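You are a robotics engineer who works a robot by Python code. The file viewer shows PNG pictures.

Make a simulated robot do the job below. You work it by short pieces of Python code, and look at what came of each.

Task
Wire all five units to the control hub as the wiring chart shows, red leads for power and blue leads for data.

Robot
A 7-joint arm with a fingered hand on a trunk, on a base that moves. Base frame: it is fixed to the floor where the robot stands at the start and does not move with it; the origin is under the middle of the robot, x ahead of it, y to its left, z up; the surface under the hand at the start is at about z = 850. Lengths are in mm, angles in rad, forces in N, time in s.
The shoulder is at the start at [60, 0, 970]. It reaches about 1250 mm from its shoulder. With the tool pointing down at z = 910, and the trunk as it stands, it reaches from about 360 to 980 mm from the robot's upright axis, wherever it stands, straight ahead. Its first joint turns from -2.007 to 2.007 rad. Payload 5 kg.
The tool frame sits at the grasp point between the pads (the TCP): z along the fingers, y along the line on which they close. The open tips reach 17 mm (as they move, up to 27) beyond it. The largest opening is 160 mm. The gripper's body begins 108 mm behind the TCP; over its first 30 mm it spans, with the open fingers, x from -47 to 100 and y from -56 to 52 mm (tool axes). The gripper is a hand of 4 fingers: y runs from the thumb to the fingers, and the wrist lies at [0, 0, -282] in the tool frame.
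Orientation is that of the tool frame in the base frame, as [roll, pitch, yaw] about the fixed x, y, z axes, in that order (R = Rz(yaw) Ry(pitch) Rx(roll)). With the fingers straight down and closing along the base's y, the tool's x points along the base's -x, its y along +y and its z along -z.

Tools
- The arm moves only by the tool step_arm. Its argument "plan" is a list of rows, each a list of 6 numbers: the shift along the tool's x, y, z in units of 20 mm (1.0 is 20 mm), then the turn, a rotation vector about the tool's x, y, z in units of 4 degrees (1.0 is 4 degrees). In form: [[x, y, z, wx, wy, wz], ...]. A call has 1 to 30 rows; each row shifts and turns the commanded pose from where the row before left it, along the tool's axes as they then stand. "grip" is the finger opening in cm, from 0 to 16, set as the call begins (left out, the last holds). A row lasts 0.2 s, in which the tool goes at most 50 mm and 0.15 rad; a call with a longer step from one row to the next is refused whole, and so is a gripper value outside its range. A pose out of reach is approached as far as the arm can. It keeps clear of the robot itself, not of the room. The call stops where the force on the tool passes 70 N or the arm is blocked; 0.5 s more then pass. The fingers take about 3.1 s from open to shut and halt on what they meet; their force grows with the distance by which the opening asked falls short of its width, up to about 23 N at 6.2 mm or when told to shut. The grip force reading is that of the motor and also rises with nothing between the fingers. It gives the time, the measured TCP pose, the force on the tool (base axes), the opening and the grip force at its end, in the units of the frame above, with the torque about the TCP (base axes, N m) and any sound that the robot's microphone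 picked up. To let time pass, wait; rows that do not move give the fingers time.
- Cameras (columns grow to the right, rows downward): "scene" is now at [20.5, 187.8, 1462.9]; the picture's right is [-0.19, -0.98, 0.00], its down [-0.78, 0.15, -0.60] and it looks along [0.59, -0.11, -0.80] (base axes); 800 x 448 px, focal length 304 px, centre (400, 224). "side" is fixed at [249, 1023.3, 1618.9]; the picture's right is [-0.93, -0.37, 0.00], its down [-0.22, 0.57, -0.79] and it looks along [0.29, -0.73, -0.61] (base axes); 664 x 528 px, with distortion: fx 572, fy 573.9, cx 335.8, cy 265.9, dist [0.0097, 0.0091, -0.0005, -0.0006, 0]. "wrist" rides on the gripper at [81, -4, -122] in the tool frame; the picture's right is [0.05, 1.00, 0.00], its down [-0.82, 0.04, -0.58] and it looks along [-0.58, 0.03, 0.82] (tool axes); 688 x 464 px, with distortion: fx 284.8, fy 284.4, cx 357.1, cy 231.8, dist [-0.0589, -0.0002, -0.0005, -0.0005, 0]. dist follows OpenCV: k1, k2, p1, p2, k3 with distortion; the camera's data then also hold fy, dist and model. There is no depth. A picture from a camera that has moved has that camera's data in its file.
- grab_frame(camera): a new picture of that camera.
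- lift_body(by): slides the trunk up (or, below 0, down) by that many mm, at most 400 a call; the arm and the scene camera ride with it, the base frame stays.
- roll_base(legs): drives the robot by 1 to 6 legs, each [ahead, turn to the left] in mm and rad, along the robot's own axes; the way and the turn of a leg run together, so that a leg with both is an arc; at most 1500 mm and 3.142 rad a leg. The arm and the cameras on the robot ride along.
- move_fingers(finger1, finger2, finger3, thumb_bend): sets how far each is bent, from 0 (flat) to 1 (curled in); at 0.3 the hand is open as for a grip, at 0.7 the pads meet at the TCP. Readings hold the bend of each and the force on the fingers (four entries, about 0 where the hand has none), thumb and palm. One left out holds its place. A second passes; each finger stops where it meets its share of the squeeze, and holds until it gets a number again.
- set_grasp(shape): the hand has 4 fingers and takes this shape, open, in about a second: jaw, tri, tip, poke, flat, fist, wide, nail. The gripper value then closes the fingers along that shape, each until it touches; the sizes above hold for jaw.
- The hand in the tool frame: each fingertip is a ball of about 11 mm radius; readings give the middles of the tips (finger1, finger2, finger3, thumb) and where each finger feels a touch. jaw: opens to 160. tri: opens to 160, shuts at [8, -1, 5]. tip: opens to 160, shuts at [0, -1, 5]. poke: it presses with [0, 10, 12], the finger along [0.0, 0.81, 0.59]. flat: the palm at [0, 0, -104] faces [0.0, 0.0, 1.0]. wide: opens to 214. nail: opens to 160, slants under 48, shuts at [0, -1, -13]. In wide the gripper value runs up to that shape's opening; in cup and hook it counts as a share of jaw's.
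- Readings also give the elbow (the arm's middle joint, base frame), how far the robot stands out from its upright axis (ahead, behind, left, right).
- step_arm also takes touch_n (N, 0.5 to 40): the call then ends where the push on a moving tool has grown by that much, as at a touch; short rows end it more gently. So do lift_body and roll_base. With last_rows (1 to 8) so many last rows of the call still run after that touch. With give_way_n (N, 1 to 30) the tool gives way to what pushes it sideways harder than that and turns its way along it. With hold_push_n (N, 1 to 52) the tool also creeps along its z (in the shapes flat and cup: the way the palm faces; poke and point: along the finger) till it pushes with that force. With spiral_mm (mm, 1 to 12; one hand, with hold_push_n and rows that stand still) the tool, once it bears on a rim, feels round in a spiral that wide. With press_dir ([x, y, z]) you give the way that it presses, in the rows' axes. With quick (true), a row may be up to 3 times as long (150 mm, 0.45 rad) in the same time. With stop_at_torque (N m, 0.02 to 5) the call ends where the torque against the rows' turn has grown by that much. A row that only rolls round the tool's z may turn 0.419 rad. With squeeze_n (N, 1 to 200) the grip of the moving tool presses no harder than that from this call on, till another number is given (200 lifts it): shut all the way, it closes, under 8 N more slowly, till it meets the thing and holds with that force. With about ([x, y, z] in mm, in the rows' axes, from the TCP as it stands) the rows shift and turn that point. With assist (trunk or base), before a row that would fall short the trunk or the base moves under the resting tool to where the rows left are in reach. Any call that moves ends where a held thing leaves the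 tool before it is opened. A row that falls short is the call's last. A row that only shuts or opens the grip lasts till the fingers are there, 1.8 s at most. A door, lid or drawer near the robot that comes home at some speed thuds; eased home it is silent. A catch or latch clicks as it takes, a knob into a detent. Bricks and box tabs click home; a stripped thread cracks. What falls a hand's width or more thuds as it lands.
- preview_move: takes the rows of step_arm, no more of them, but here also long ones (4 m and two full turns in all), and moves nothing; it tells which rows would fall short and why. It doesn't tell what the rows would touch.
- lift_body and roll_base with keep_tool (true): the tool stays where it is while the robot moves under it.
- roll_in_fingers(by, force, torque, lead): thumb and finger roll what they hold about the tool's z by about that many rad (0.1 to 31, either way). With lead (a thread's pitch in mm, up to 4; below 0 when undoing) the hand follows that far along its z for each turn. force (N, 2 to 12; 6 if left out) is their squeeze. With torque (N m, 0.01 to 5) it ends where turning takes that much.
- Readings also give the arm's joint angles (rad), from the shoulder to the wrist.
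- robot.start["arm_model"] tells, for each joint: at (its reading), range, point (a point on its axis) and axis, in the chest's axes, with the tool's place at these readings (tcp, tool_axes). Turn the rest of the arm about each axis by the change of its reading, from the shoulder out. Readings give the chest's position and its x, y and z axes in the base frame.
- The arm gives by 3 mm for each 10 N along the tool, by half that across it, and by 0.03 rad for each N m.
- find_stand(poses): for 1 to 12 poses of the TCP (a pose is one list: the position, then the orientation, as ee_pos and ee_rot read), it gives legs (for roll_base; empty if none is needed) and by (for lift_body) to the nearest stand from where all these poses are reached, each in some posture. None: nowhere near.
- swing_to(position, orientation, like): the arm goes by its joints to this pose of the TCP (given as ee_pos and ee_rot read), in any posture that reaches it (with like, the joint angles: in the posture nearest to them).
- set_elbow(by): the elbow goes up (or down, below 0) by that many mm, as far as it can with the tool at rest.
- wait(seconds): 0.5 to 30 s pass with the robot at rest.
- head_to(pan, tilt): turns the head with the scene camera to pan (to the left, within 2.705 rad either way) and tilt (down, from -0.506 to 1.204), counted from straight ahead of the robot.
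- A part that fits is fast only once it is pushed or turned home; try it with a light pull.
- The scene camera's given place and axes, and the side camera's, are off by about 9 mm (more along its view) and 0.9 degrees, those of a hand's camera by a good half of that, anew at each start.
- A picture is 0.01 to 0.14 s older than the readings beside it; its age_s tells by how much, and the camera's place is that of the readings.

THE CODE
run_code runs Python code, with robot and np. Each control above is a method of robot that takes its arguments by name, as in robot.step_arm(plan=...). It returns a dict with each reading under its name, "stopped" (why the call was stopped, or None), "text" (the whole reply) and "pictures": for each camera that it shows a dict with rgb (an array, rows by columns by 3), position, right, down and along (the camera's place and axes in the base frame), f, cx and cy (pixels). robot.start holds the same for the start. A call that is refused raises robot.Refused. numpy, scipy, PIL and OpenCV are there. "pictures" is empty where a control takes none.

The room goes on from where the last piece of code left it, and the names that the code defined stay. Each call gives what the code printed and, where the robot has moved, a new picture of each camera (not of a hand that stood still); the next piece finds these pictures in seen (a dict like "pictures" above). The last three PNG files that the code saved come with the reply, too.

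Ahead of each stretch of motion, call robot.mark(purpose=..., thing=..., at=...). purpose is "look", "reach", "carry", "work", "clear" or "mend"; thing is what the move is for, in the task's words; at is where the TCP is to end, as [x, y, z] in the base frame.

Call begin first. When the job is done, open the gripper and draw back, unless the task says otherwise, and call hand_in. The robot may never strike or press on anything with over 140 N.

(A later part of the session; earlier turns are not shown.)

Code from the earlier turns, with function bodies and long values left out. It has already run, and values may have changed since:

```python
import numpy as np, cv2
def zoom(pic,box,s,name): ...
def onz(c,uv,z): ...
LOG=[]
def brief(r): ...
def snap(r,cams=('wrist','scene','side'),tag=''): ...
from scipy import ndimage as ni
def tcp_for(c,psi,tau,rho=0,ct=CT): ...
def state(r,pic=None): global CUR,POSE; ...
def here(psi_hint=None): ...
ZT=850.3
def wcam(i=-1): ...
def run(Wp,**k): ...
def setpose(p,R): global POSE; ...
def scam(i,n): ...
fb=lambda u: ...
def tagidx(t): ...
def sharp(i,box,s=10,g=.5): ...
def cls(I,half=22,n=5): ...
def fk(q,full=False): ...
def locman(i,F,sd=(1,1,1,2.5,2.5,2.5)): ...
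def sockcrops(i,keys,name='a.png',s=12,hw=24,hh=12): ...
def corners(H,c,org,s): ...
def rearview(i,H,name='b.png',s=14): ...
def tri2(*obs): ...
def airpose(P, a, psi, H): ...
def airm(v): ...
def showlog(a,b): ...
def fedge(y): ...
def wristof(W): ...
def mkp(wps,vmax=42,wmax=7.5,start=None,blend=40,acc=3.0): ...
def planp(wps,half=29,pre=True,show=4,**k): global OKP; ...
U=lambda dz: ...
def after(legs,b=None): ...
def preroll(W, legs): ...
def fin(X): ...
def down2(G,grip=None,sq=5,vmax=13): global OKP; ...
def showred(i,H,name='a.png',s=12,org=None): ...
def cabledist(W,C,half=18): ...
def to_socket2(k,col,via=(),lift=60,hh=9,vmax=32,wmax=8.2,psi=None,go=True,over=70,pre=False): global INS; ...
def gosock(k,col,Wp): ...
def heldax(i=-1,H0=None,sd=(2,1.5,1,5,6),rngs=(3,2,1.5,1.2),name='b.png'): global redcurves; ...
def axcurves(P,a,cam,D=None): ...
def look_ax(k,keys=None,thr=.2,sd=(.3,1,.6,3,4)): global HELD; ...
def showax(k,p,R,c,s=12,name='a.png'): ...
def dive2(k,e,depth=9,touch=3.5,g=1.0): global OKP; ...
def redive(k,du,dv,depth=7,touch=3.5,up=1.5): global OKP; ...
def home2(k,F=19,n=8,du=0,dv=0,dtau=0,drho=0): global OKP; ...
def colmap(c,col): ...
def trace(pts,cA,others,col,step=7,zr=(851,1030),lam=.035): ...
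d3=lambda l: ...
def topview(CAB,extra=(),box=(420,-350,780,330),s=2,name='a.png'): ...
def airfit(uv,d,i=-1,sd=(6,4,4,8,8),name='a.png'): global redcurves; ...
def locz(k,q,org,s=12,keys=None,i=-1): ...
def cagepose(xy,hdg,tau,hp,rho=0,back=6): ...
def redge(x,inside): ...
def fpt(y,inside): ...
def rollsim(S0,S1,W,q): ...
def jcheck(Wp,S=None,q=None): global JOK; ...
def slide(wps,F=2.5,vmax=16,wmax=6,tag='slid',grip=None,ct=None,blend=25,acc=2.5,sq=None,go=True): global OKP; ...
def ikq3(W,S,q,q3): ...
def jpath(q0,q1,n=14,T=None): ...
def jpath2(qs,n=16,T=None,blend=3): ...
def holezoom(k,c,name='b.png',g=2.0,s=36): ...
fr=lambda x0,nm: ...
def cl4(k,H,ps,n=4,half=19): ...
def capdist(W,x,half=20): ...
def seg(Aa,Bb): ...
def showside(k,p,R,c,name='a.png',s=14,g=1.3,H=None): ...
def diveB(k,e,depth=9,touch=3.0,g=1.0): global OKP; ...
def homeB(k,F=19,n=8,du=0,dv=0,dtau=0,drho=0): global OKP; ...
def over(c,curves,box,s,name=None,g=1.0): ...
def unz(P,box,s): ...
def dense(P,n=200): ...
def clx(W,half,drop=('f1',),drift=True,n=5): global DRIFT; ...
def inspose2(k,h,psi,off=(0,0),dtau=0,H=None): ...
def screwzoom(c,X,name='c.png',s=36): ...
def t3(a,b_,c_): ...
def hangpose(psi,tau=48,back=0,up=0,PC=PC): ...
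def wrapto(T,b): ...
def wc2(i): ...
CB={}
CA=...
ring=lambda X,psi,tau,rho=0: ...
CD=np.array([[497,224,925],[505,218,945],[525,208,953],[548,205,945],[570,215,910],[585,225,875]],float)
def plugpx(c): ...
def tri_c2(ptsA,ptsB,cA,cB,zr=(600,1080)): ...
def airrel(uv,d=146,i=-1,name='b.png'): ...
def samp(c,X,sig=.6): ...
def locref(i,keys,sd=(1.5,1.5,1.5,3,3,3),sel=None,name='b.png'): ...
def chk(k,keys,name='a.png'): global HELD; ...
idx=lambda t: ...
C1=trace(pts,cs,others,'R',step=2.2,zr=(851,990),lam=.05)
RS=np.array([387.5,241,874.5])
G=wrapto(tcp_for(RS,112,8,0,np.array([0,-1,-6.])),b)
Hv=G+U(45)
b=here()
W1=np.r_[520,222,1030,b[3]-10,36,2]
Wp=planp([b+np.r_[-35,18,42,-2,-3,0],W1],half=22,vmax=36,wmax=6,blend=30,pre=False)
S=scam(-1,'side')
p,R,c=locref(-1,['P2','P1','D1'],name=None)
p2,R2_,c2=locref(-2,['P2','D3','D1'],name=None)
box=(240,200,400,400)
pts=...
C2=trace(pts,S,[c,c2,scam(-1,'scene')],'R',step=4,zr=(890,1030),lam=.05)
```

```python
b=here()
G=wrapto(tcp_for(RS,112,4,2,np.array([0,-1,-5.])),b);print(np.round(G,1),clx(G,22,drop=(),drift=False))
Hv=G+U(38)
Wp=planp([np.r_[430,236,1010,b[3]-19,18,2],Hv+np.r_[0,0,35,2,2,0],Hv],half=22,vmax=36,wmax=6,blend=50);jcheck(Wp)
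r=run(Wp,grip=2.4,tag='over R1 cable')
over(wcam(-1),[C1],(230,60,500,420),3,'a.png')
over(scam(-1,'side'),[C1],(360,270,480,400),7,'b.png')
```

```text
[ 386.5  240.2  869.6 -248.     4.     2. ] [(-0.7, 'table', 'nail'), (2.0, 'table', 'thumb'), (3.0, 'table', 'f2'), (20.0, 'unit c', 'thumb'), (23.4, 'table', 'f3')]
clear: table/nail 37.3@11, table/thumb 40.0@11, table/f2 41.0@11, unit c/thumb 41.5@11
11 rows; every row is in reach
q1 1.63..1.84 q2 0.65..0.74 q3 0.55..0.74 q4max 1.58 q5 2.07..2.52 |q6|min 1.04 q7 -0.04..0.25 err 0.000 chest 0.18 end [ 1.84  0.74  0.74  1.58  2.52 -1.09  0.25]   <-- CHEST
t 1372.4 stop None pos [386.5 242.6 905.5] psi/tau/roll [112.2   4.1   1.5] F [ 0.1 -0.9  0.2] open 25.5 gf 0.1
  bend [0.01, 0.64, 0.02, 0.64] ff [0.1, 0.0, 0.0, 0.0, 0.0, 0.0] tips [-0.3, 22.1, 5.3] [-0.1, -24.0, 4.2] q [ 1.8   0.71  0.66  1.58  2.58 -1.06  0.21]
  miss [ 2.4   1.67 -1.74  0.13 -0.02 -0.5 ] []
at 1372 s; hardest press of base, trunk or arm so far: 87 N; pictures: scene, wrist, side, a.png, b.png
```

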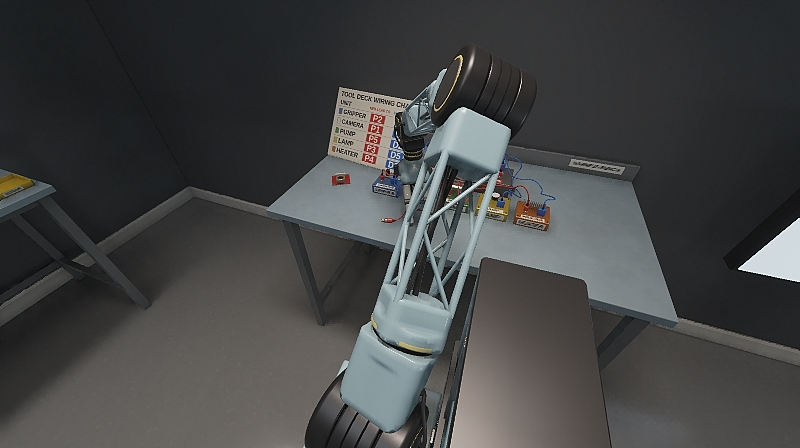

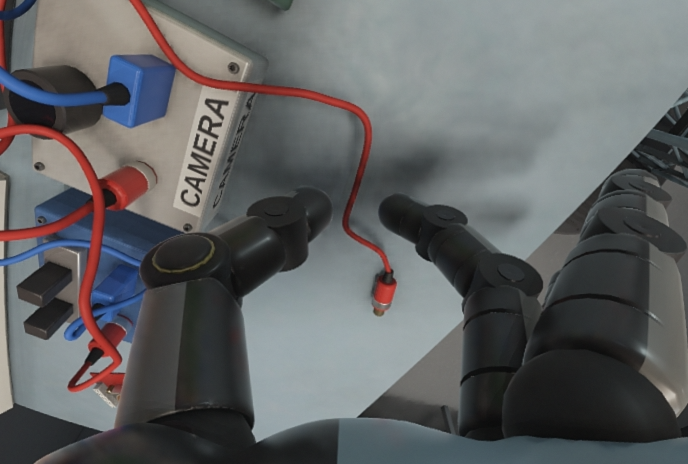

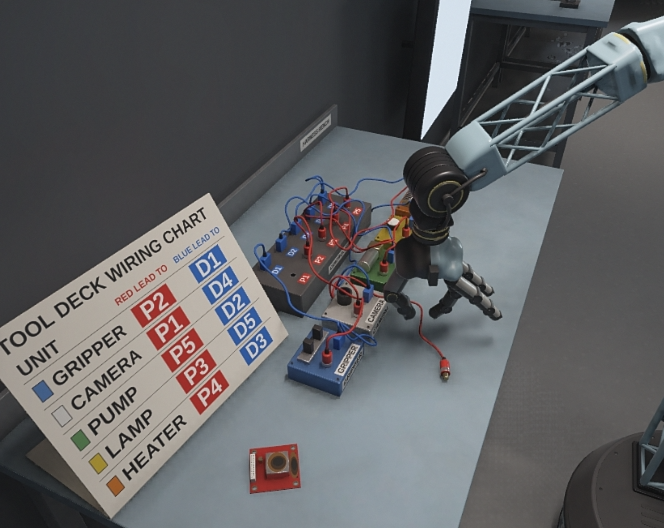

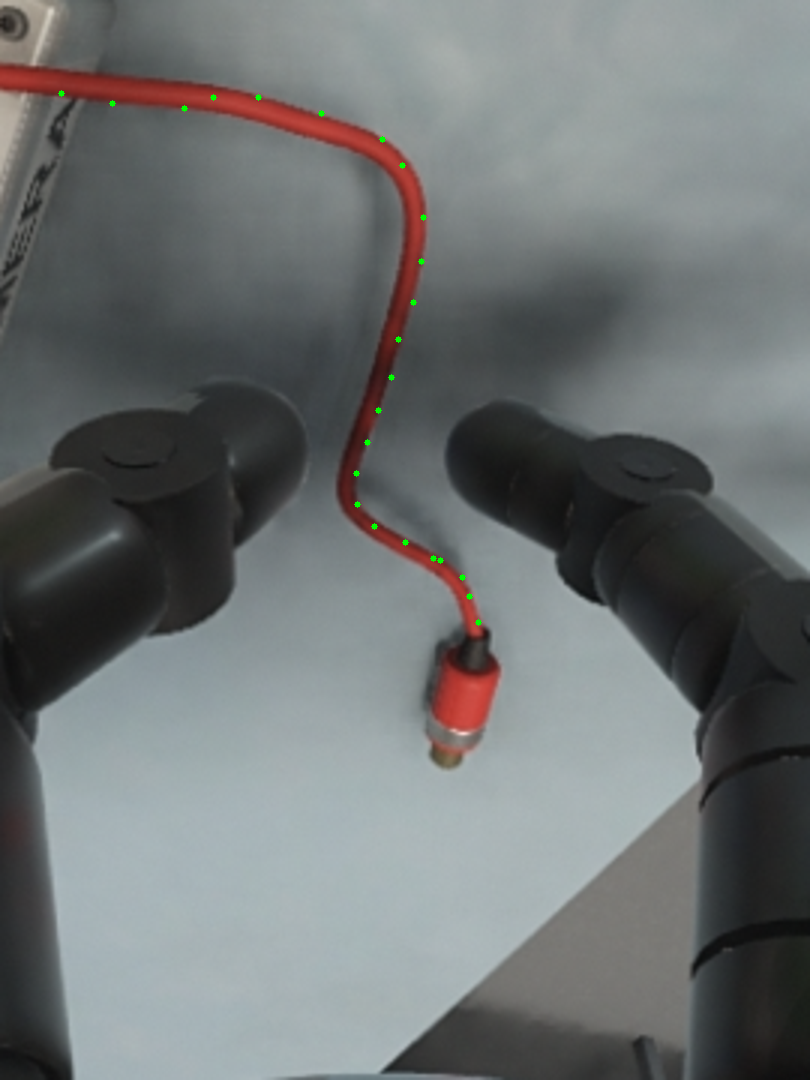

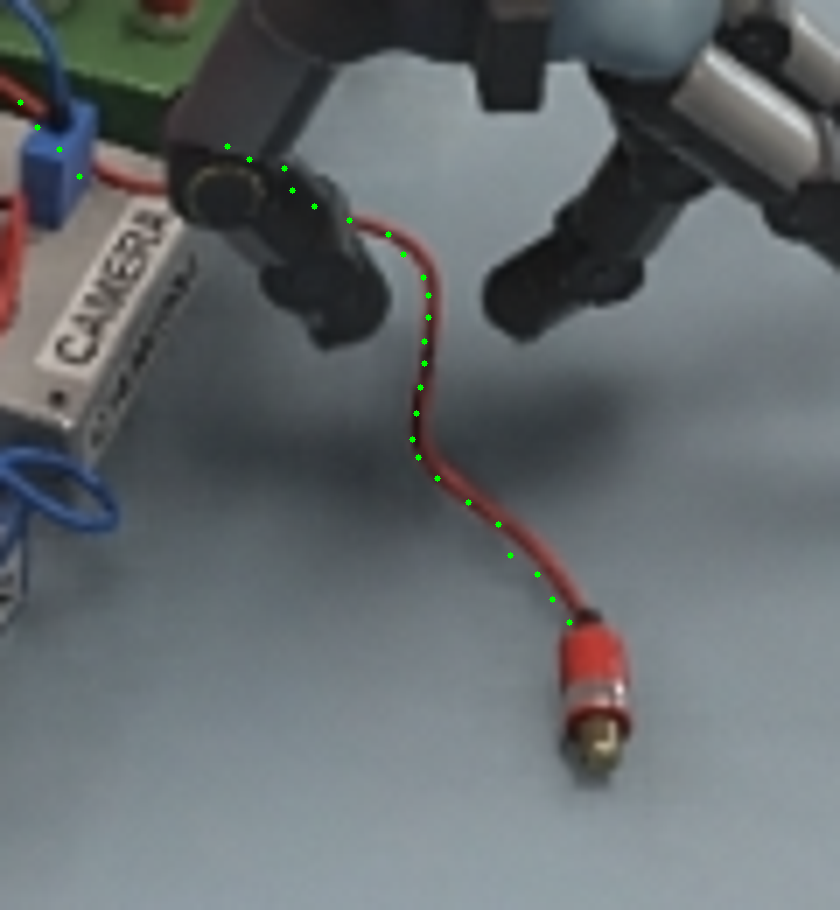

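```python
A=wcam(-1);B=wcam(-2)
def redline(c,pts,half=5):
    m=colmap(c,'R');P_=np.array(pts,float);out=[]
    for j,q in enumerate(P_):
        t=P_[min(j+1,len(P_)-1)]-P_[max(j-1,0)];t/=np.linalg.norm(t);n=np.array([-t[1],t[0]]);s=np.arange(-half,half+.1,.25)
        v=ni.map_coordinates(m,[(q[1]+s*n[1]),(q[0]+s*n[0])],order=1);v=np.clip(v-.4*v.max(),0,None);out.append(q+n*(s@v)/v.sum())
    return np.array(out)
pa=redline(A,unz([(320,122),(385,155),(415,210),(405,290),(388,350),(370,410),(352,460),(347,495),(385,535),(440,562)],(230,60),3))
pb=redline(B,[(390,265),(410,283),(422,297),(424,308),(415,320),(400,335),(388,347),(383,357),(386,372),(388,385),(384,398)])
X=np.array(tri_c2(pa,pb,A,B,zr=(845,930)))
print('plug',onz(A,unz((465,700),(230,60),3),ZT+8))
b=here()
for tau in (4,10,14):
    G=wrapto(tcp_for([389,232,874],110,tau,0,np.array([0,-1,-5.])),b);print(np.round(G,1),clx(G,22,drop=(),drift=False));jcheck(mkp([G]))
```

```text
[335.53 101.42] [420. 200. 876.] 0.1
[357.83 111.17] [407. 199. 876.] 0.0
[367.79 129.51] [398. 205. 877.] 0.3
[364.57 156.18] [393. 219. 876.] 0.1
[358.81 176.16] [391. 232. 876.] 0.2
[352.76 196.14] [389. 245. 874.] 0.2
[346.79 212.82] [387. 257. 875.] 0.1
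[345.22 224.47] [385. 265. 876.] 0.1
[357.62 238.14] [371. 275. 869.] 0.4
[375.48 248.22] [352. 283. 861.] 0.1
plug [322.95 321.98 858.3 ]
[ 388.2  231.3  869.  -250.     4.     0. ] [(-0.3, 'table', 'nail'), (1.7, 'table', 'f2'), (2.2, 'table', 'thumb'), (18.6, 'table', 'f3'), (19.6, 'unit c', 'thumb')]
q1 1.84..1.84 q2 0.74..0.76 q3 0.70..0.73 q4max 1.63 q5 2.49..2.52 |q6|min 0.99 q7 0.25..0.30 err 0.000 chest 0.19 end [ 1.84  0.76  0.7   1.63  2.49 -0.99  0.3 ]   <-- CHEST
[ 388.4  230.8  869.1 -250.    10.     0. ] [(-0.8, 'table', 'nail'), (1.9, 'table', 'f2'), (2.3, 'table', 'thumb'), (15.4, 'table', 'f3'), (20.5, 'unit c', 'thumb')]
q1 1.77..1.84 q2 0.74..0.74 q3 0.65..0.73 q4max 1.64 q5 2.41..2.52 |q6|min 1.00 q7 0.25..0.38 err 0.000 chest 0.17 end [ 1.77  0.74  0.65  1.64  2.41 -1.    0.38]   <-- CHEST
[ 388.5  230.5  869.1 -250.    14.     0. ] [(-1.0, 'table', 'nail'), (2.0, 'table', 'f2'), (2.5, 'table', 'thumb'), (13.2, 'table', 'f3'), (20.9, 'unit c', 'thumb')]
q1 1.73..1.84 q2 0.73..0.74 q3 0.61..0.73 q4max 1.65 q5 2.36..2.52 |q6|min 1.01 q7 0.25..0.44 err 0.000 chest 0.17 end [ 1.73  0.73  0.61  1.65  2.36 -1.01  0.44]   <-- CHEST
at 1372 s; hardest press of base, trunk or arm so far: 87 N; pictures: none, as the robot has not moved
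```

```python
b=here()
G=wrapto(tcp_for([389.7,240,875.5],108,14,0,np.array([0,-1,-5.])),b);print(np.round(G,1),clx(G,22,drop=(),drift=False))
Wp=planp([G+U(14)+[0,0,0,0,-1,0],G],half=22,vmax=12,wmax=4,blend=10,pre=False);jcheck(Wp)
robot.mark(purpose='reach',thing="camera's red lead",at=G[:3].round().tolist())
r=run(Wp,touch_n=3,tag='astride R1')
zoom(LOG[-1]['wrist'],(270,110,450,310),5,'a.png');zoom(LOG[-1]['side'],(380,290,470,390),9,'b.png')
p,R=POSE
for x in X[2:8]: print(np.round(R.T@(x-p),1))
```

```text
[ 389.1  238.5  870.6 -252.    14.     0. ] [(0.5, 'table', 'nail'), (3.5, 'table', 'f2'), (4.0, 'table', 'thumb'), (14.7, 'table', 'f3'), (20.7, 'unit c', 'thumb')]
clear: table/nail 0.5@6, table/f2 3.5@6, table/thumb 4.0@6, table/f3 14.7@6
q1 1.71..1.84 q2 0.73..0.74 q3 0.61..0.73 q4max 1.63 q5 2.37..2.52 |q6|min 1.03 q7 0.25..0.47 err 0.000 chest 0.17 end [ 1.71  0.74  0.61  1.63  2.37 -1.03  0.47]   <-- CHEST
t 1374.4 stop None pos [386.3 239.2 870.5] psi/tau/roll [108.1  13.5   0.5] F [-0.6 -0.2  0.3] open 25.5 gf 0.1
  bend [0.01, 0.64, 0.02, 0.64] ff [0.0, 0.1, 0.1, 0.0, 0.1, 0.1] tips [-0.3, 22.1, 5.3] [-0.1, -24.0, 4.2] q [ 1.67  0.71  0.54  1.64  2.44 -1.    0.42]
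  miss [-1.34  0.61  0.01  0.12 -0.33  0.36] []
[36.   0.4  2.3]
[21.3  0.8 -0.6]
[ 9.2 -0.9 -3.2]
[-4.8 -2.8 -4.8]
[-15.4  -5.2  -8.8]
[-23.5  -5.3 -11. ]
at 1374 s; hardest press of base, trunk or arm so far: 87 N; pictures: scene, wrist, side, a.png, b.png
```

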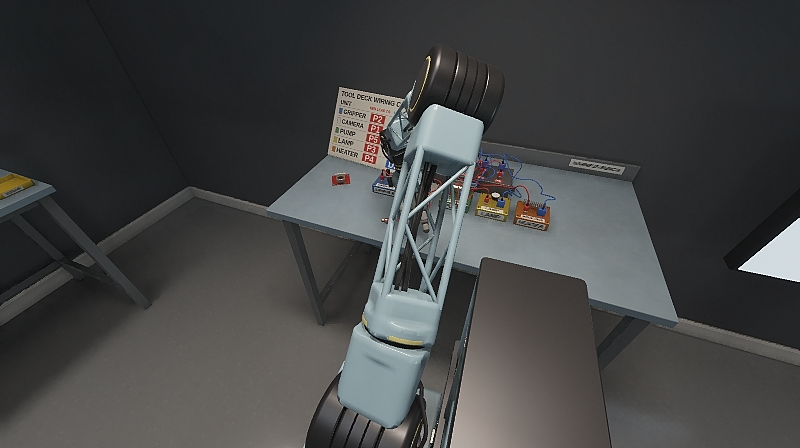

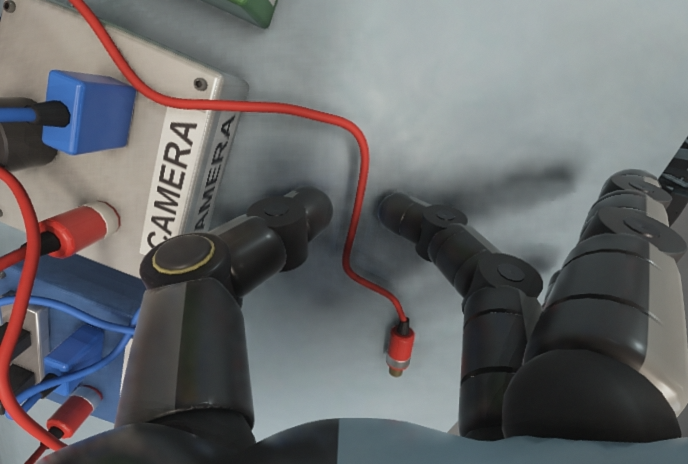

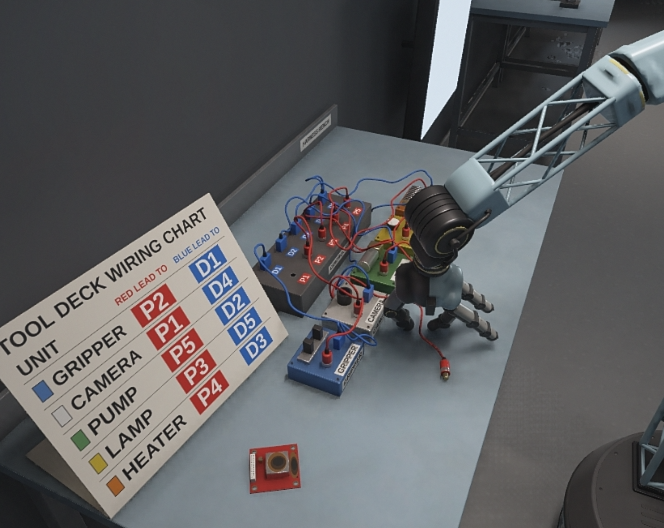

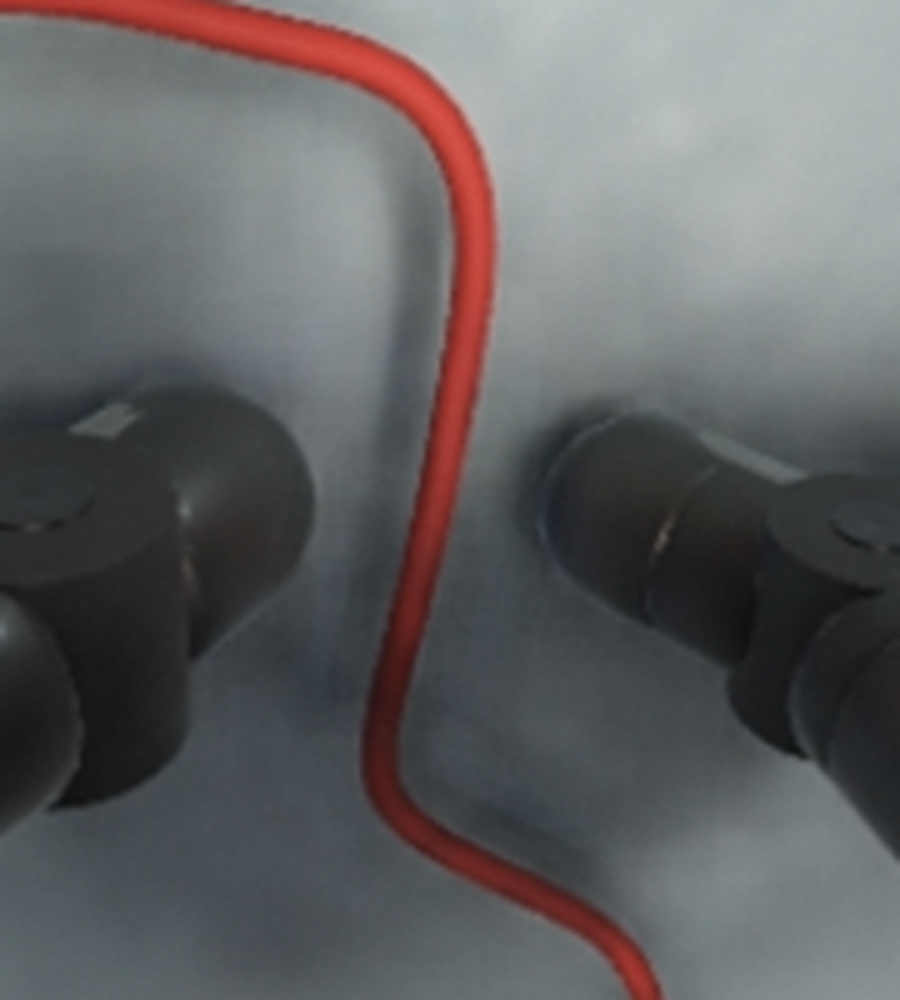

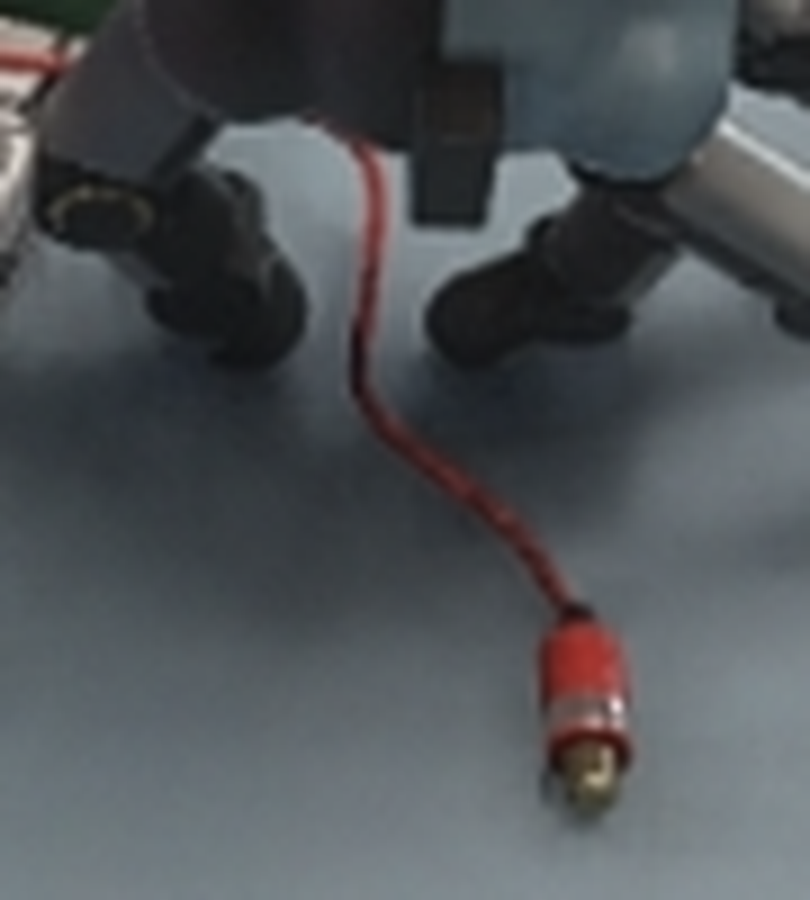

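```python
robot.mark(purpose='reach',thing="camera's red lead",at=here()[:3].round().tolist())
r=state(robot.move_fingers(finger1=0,finger2=.74,finger3=0,thumb_bend=.715));brief(r);snap(r,cams=('wrist',))
zoom(LOG[-1]['wrist'],(290,140,430,280),6,'a.png')
b=here()
W1=ring((385,245,960),110,16,0);W2=ring((430,235,1080),118,18,0);W3=ring((490,250,1190),125,20,0)
Wp=planp([W1,W2,W3],half=10,vmax=26,wmax=4,blend=50);jcheck(Wp)
```

```text
t 1375.3 stop None pos [386.1 239.  870.7] psi/tau/roll [108.1  13.5   0.5] F [-0.1   0.3  -0.02] open 127.3 gf 0.4
  bend [0.01, 0.71, 0.0, 0.7] ff [0.0, 0.0, 0.1, 0.0, 0.4, 0.0] tips [0.3, 9.3, 3.2] [0.6, -11.4, 4.0] q [ 1.67  0.71  0.54  1.64  2.44 -1.    0.42]
clear: table/nail 0.5@0, table/f2 3.7@0, table/thumb 4.0@0, table/f3 15.8@0
16 rows; every row is in reach
q1 1.60..1.69 q2 0.59..0.72 q3 0.53..0.63 q4max 1.63 q5 2.42..2.47 |q6|min 1.00 q7 -0.13..0.43 err 0.000 chest 0.06 end [ 1.6   0.67  0.63  1.01  2.42 -1.52 -0.13]
at 1376 s; hardest press of base, trunk or arm so far: 87 N; pictures: scene, wrist, side, a.png
```

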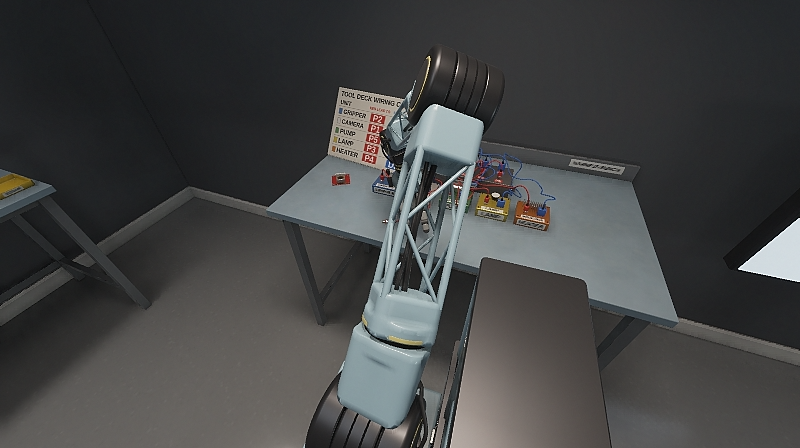

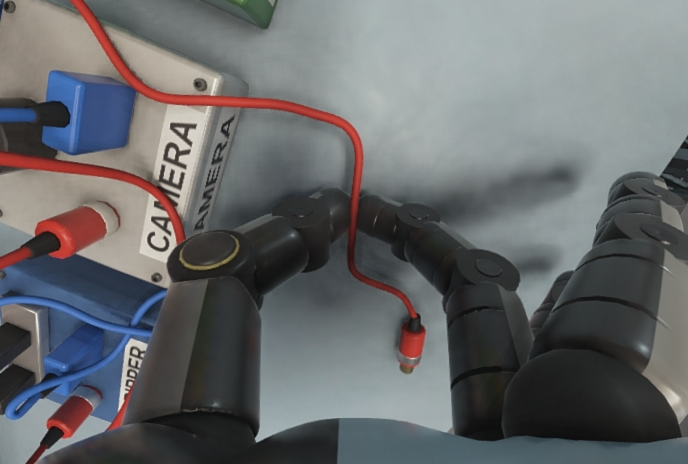

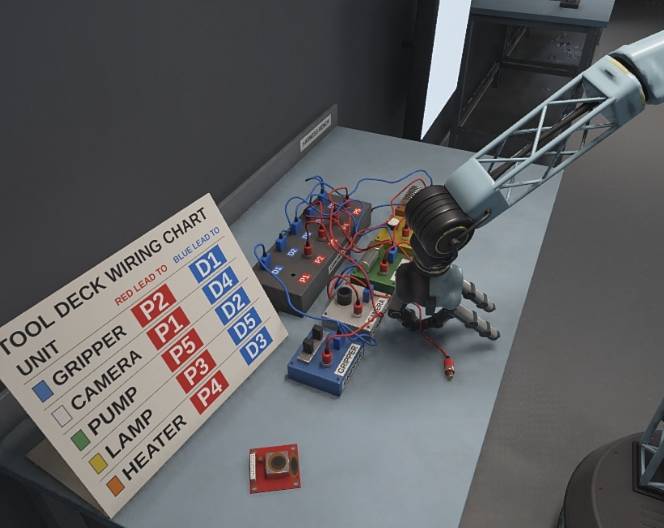

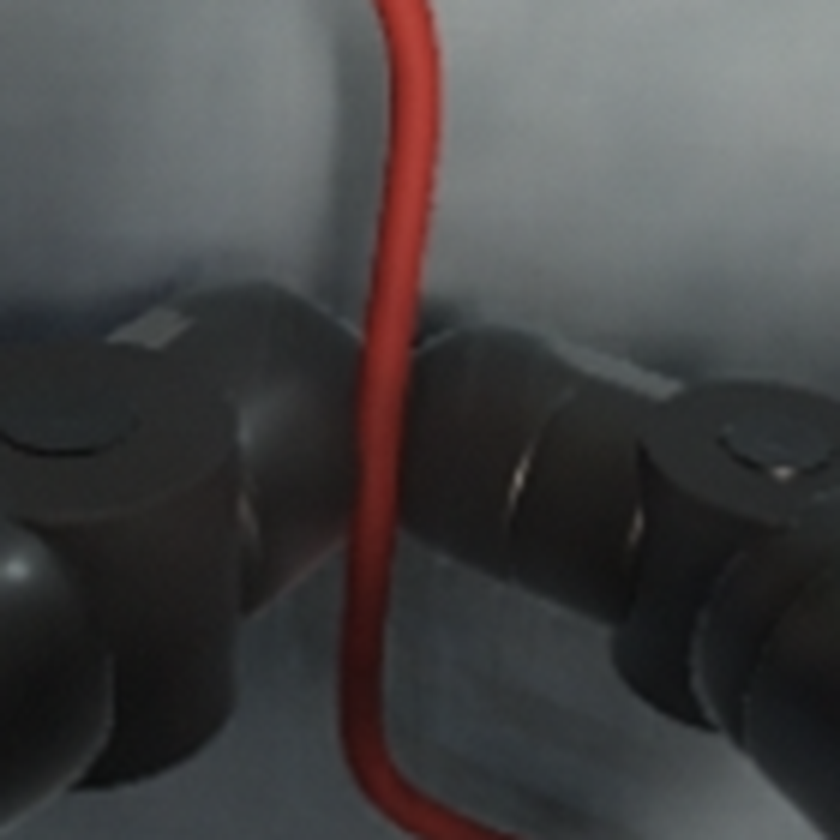

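```python
robot.mark(purpose='carry',thing="camera's red lead",at=W3[:3].round().tolist())
r=run(Wp,touch_n=2.5,tag='R1 lifted')
zoom(LOG[-1]['side'],(240,110,460,400),4,'a.png')
```

```text
t 1389.7 stop None pos [ 489.7  245.5 1184.4] psi/tau/roll [124.7  19.9   0.1] F [-0.2 -0.2 -0.7] open 128.7 gf 0.0
  bend [0.0, 0.72, 0.0, 0.69] ff [0.0, 0.1, 0.0, 0.1, 0.0, 0.0] tips [0.8, 7.0, 2.6] [0.0, -13.3, 4.2] q [ 1.6   0.67  0.63  1.    2.42 -1.52 -0.13]
  miss [ 1.23  0.34  0.02 -0.36 -0.08 -0.03] []
at 1390 s; hardest press of base, trunk or arm so far: 87 N; pictures: scene, wrist, side, a.png
```

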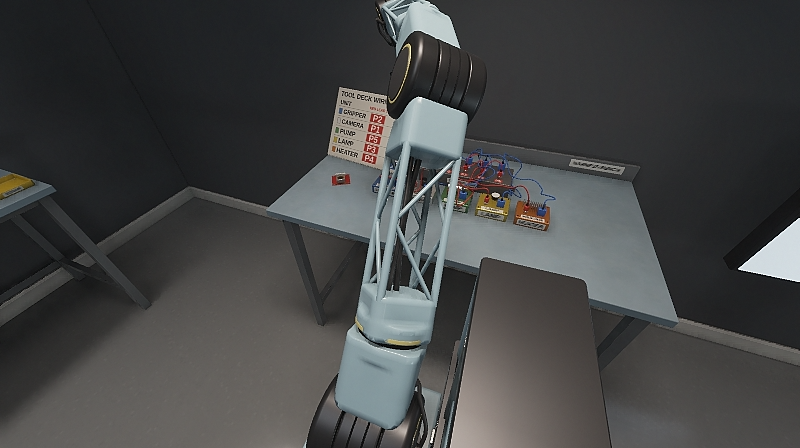

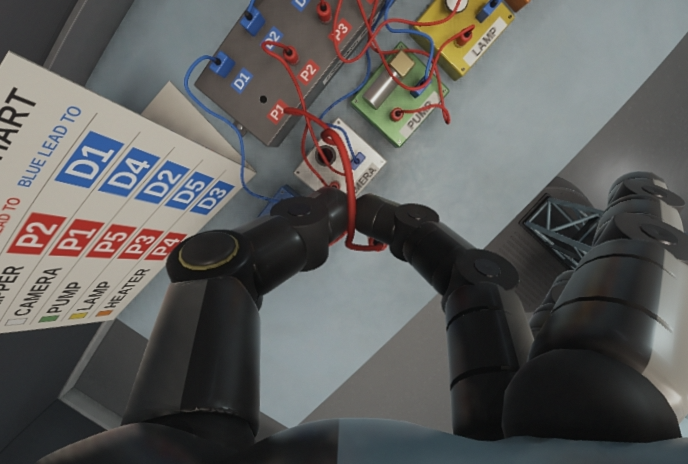

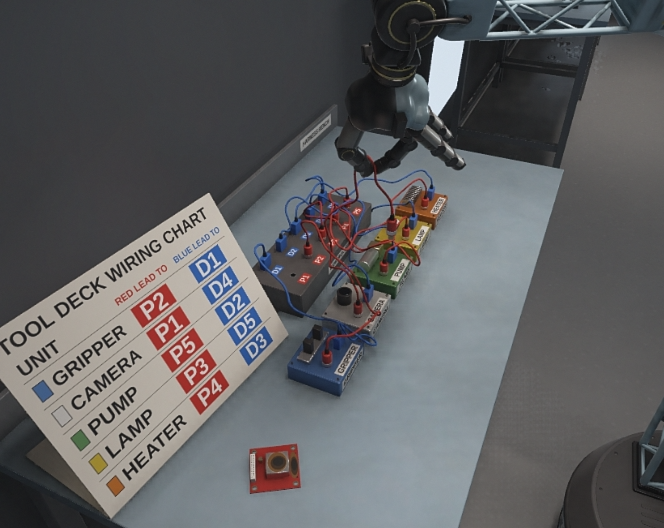

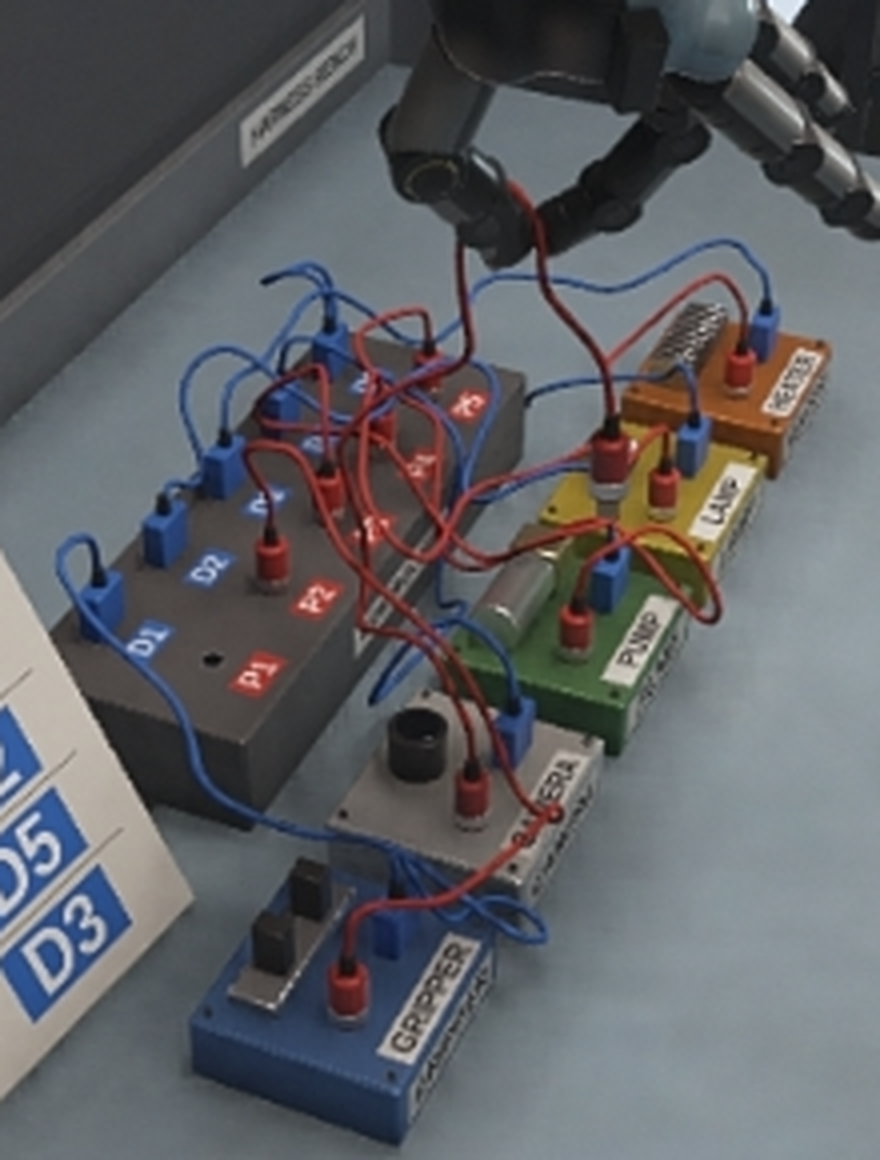

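```python
snap(CUR)
zoom(LOG[-1]['wrist'],(245,30,395,210),6,'a.png');zoom(LOG[-1]['side'],(295,205,395,355),7,'b.png');zoom(LOG[-1]['scene'],(370,100,470,220),8,'c.png')
```

```text
at 1391 s; hardest press of base, trunk or arm so far: 87 N; pictures: a.png, b.png, c.png
```

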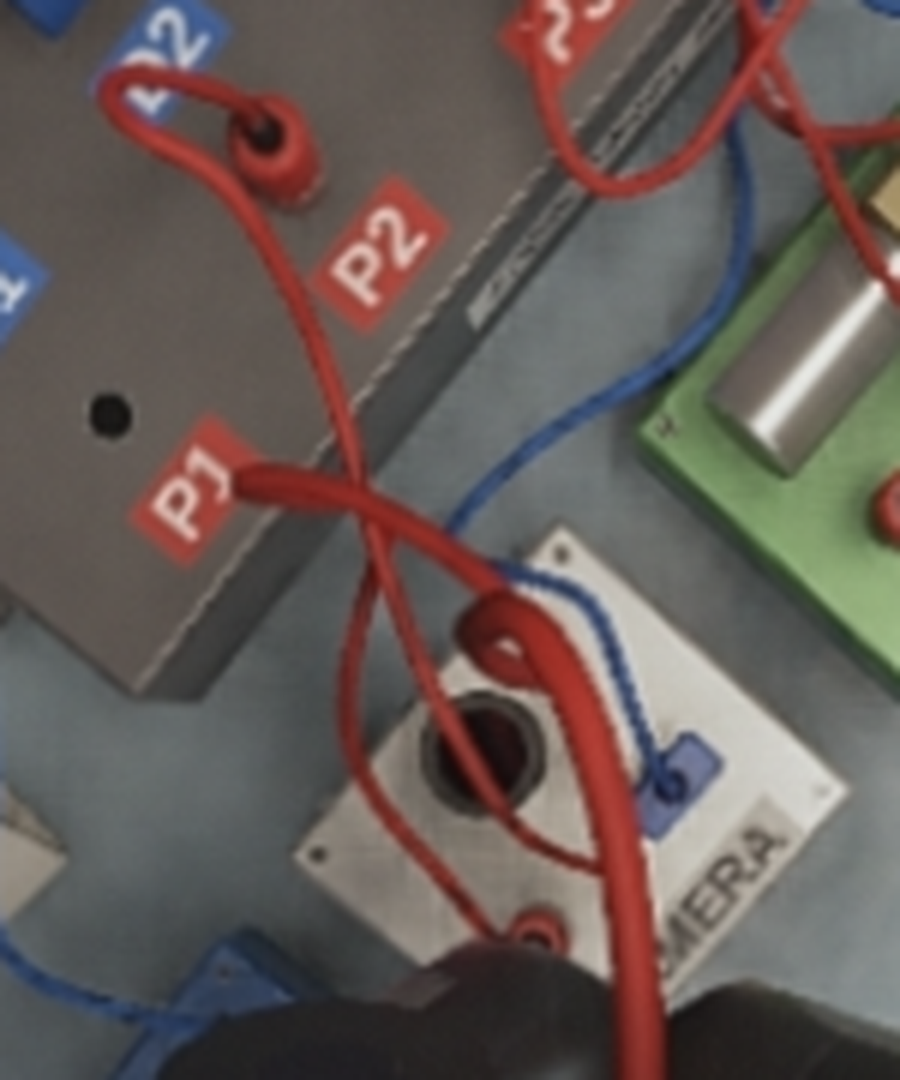

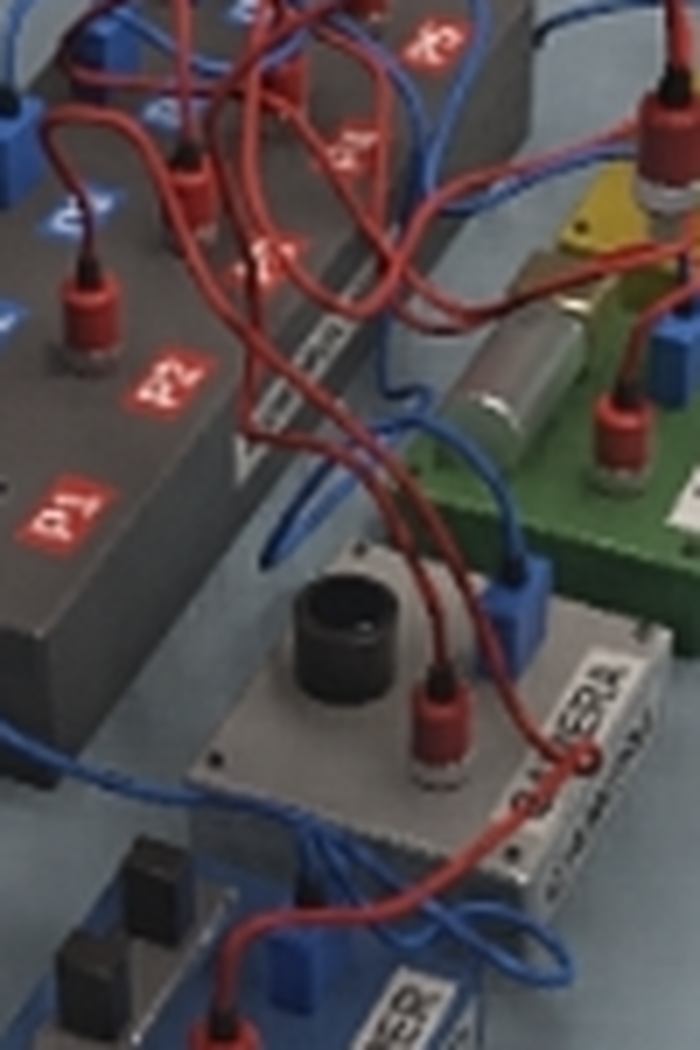

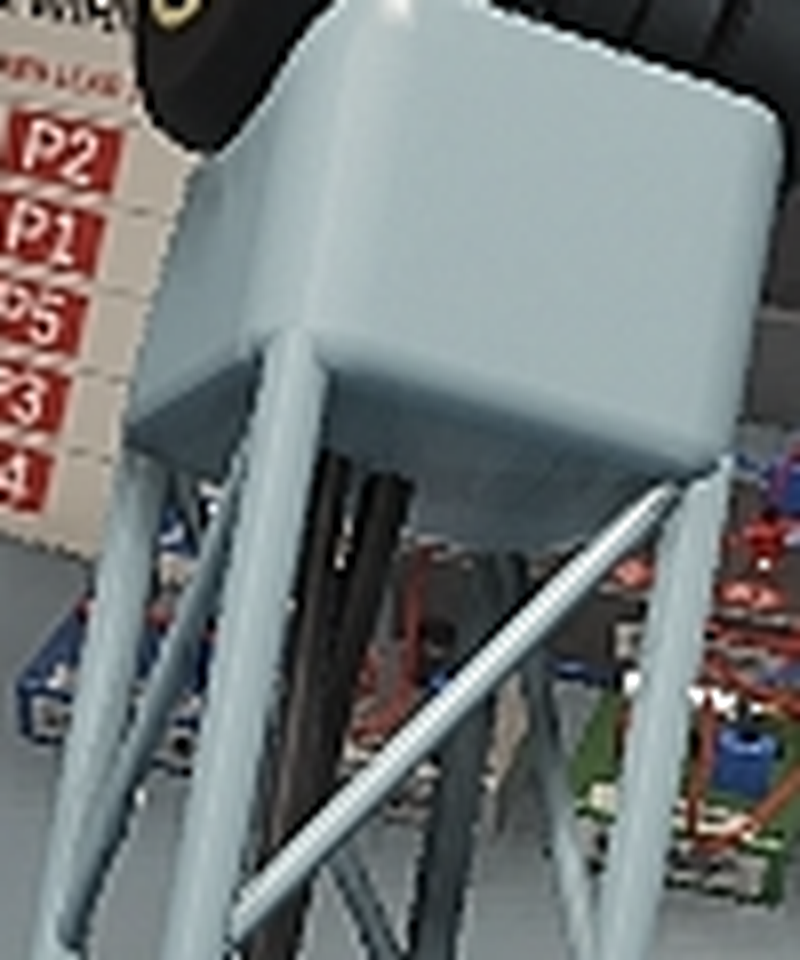

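```python
b=here()
E=fpt(325,-50);print(E)
W1=ring((380,275,1150),138,20,0);W2=ring((E[0]+4,E[1]-4,1020),160,20,0);W3=ring((E[0],E[1],880),165,22,0);W4=ring((E[0],E[1],800),166,26,0)
Wp=planp([W1,W2,W3,W4],half=10,vmax=28,wmax=4,blend=70);jcheck(Wp)
print(clx(Wp[-1],30,drop=()))
H=wrapto(hangpose(168,back=25,PC=np.array((212,322,650.))),b)
jcheck(mkp([W1,W2,W3,W4,H+np.array([-45,10,40,0,0,0]),H]))
```

```text
[174.81 327.35 850.3 ]
clear: table/nail 33.6@20, table/thumb 34.6@20, table/f2 39.2@20, table/f1 41.5@23
23 rows; every row is in reach
q1 1.53..1.95 q2 0.18..0.68 q3 0.60..0.98 q4max 2.36 q5 1.48..2.52 |q6|min 0.57 q7 -0.22..0.74 err 0.000 chest 0.08 end [ 1.53  0.54  0.6   2.36  1.48 -0.6   0.74] 
[]
q1 1.23..1.95 q2 0.17..0.99 q3 0.41..0.99 q4max 2.47 q5 0.86..2.52 |q6|min 0.57 q7 -0.22..1.42 err 0.000 chest 0.08 end [ 1.25  0.99  0.41  2.37  0.86 -1.21  1.41]
at 1391 s; hardest press of base, trunk or arm so far: 87 N; pictures: scene, wrist, side
```

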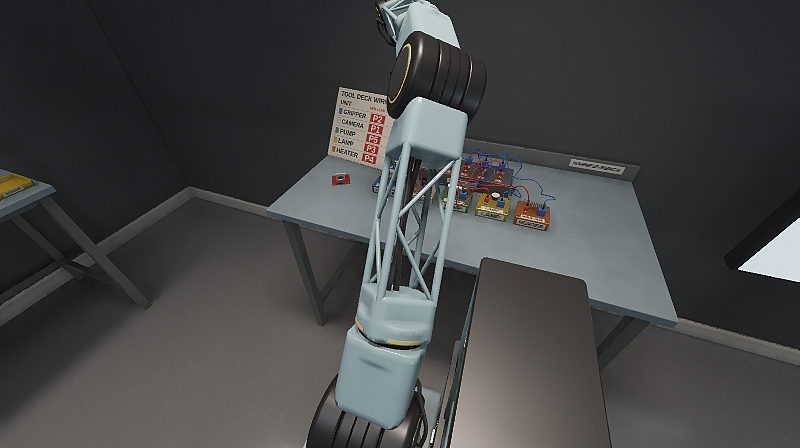

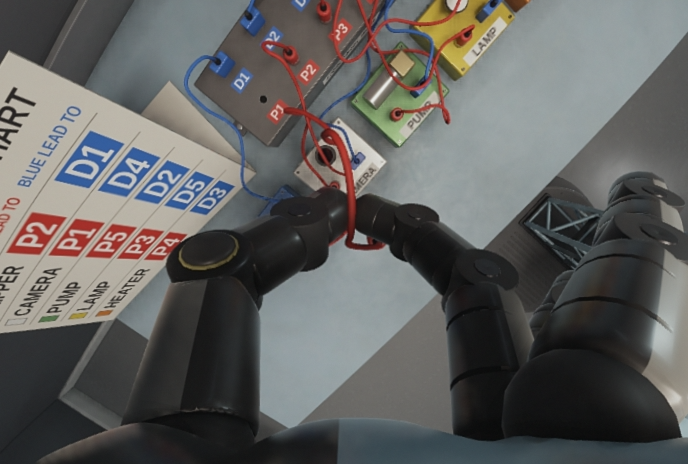

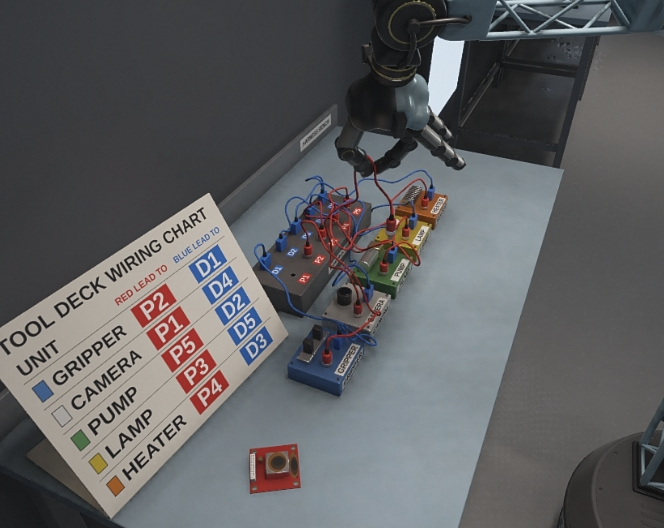

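```python
W2=ring((225,312,1010),157,20,0)
Wp=planp([W1,W2],half=10,vmax=24,wmax=4,blend=70,pre=False);jcheck(Wp)
robot.mark(purpose='carry',thing="camera's red lead",at=W4[:3].round().tolist())
r=run(Wp,tag='R1 to edge')
zoom(LOG[-1]['side'],(280,190,580,440),3,'a.png')
```

```text
clear: table/nail 133.0@17, table/f2 136.5@17, table/thumb 136.9@17, table/f3 160.3@17
q1 1.60..1.83 q2 0.24..0.68 q3 0.63..0.82 q4max 2.08 q5 2.42..2.51 |q6|min 0.78 q7 -0.20..-0.12 err 0.000 chest 0.08 end [ 1.82  0.24  0.82  2.08  2.47 -0.78 -0.19] 
t 1395.0 stop None pos [ 223.8  308.3 1003. ] psi/tau/roll [157.   20.1   0.1] F [-0.3  0.  -0.5] open 128.7 gf 0.0
  bend [0.0, 0.72, 0.0, 0.69] ff [0.0, 0.0, 0.1, 0.0, 0.1, 0.0] tips [0.8, 7.0, 2.6] [0.0, -13.3, 4.2] q [ 1.72  0.21  0.7   2.09  2.52 -0.76 -0.24]
  miss [-1.03  0.95  0.12  0.31  0.08 -0.08] []
at 1396 s; hardest press of base, trunk or arm so far: 87 N; pictures: scene, wrist, side, a.png
```

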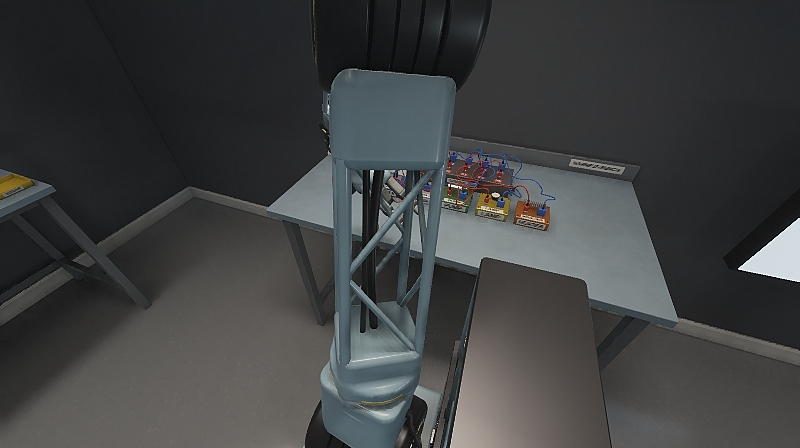

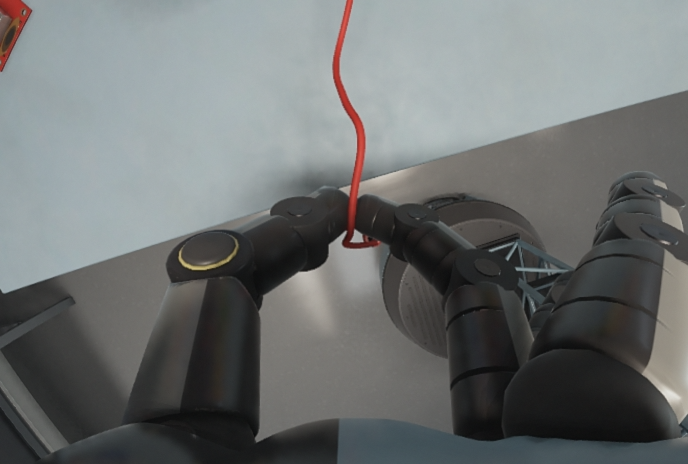

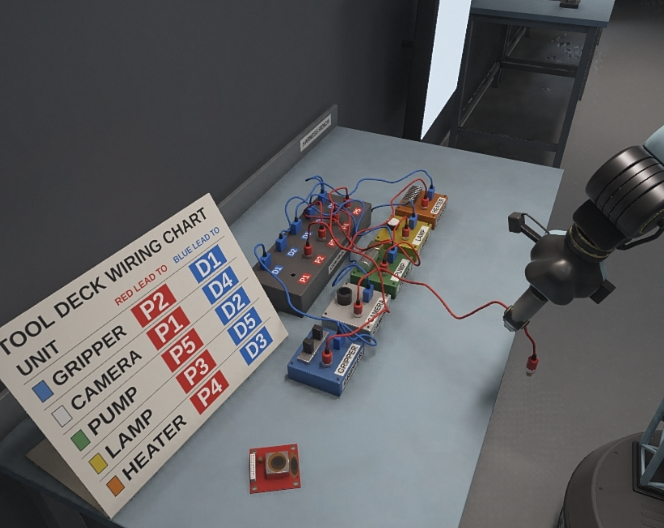

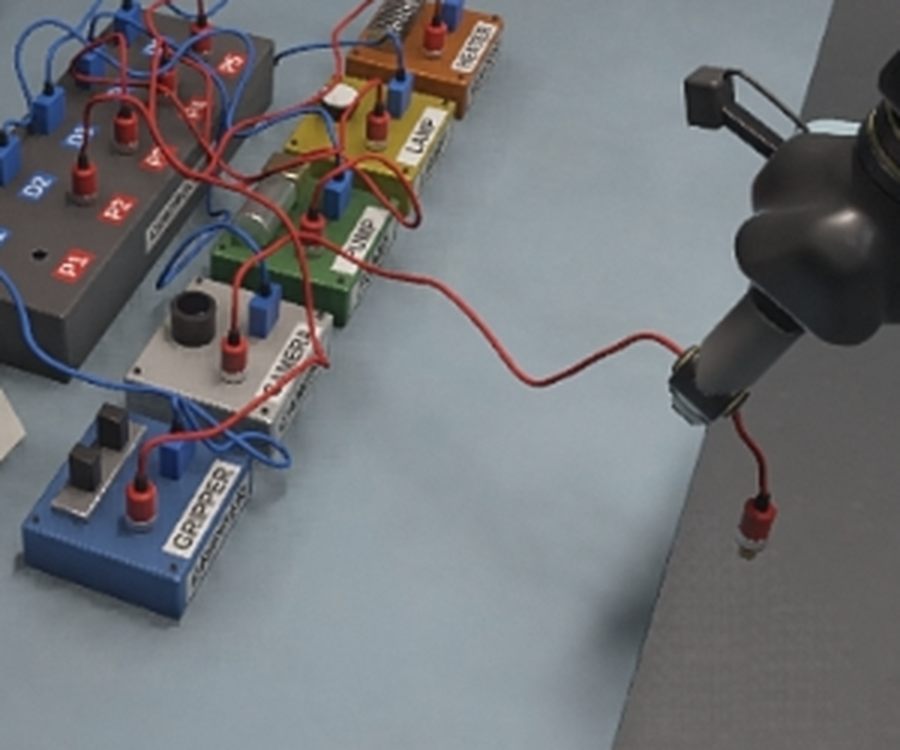

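```python
b=here();E=fpt(325,-46)
W3=ring((E[0],E[1]-2,900),164,22,0);W4=ring((E[0],E[1],812),166,27,0)
Wp=planp([W3,W4],half=10,vmax=24,wmax=4,blend=50);jcheck(Wp)
r=run(Wp,tag='R1 over edge')
zoom(LOG[-1]['side'],(300,220,600,470),3,'a.png')
```

```text
clear: table/nail 29.2@8, table/thumb 30.2@9, table/f2 34.8@9, table/f1 37.8@11
11 rows; every row is in reach
q1 1.36..1.72 q2 0.22..0.47 q3 0.40..0.70 q4max 2.36 q5 1.52..2.52 |q6|min 0.49 q7 -0.24..0.73 err 0.000 chest 0.03 end [ 1.36  0.47  0.4   2.36  1.52 -0.5   0.73] 
t 1398.9 stop None pos [180.1 322.3 806.2] psi/tau/roll [166.3  26.9   0. ] F [0.4 0.3 0. ] open 128.7 gf 0.1
  bend [0.0, 0.72, 0.0, 0.69] ff [0.1, 0.0, 0.1, 0.0, 0.0, 0.0] tips [-0.1, 6.5, 1.7] [0.0, -13.3, 4.2] q [ 1.34  0.46  0.38  2.37  1.53 -0.48  0.72]
  miss [ 0.36 -1.35  0.35  0.09 -0.09 -0.01] []
at 1399 s; hardest press of base, trunk or arm so far: 87 N; pictures: scene, wrist, side, a.png
```

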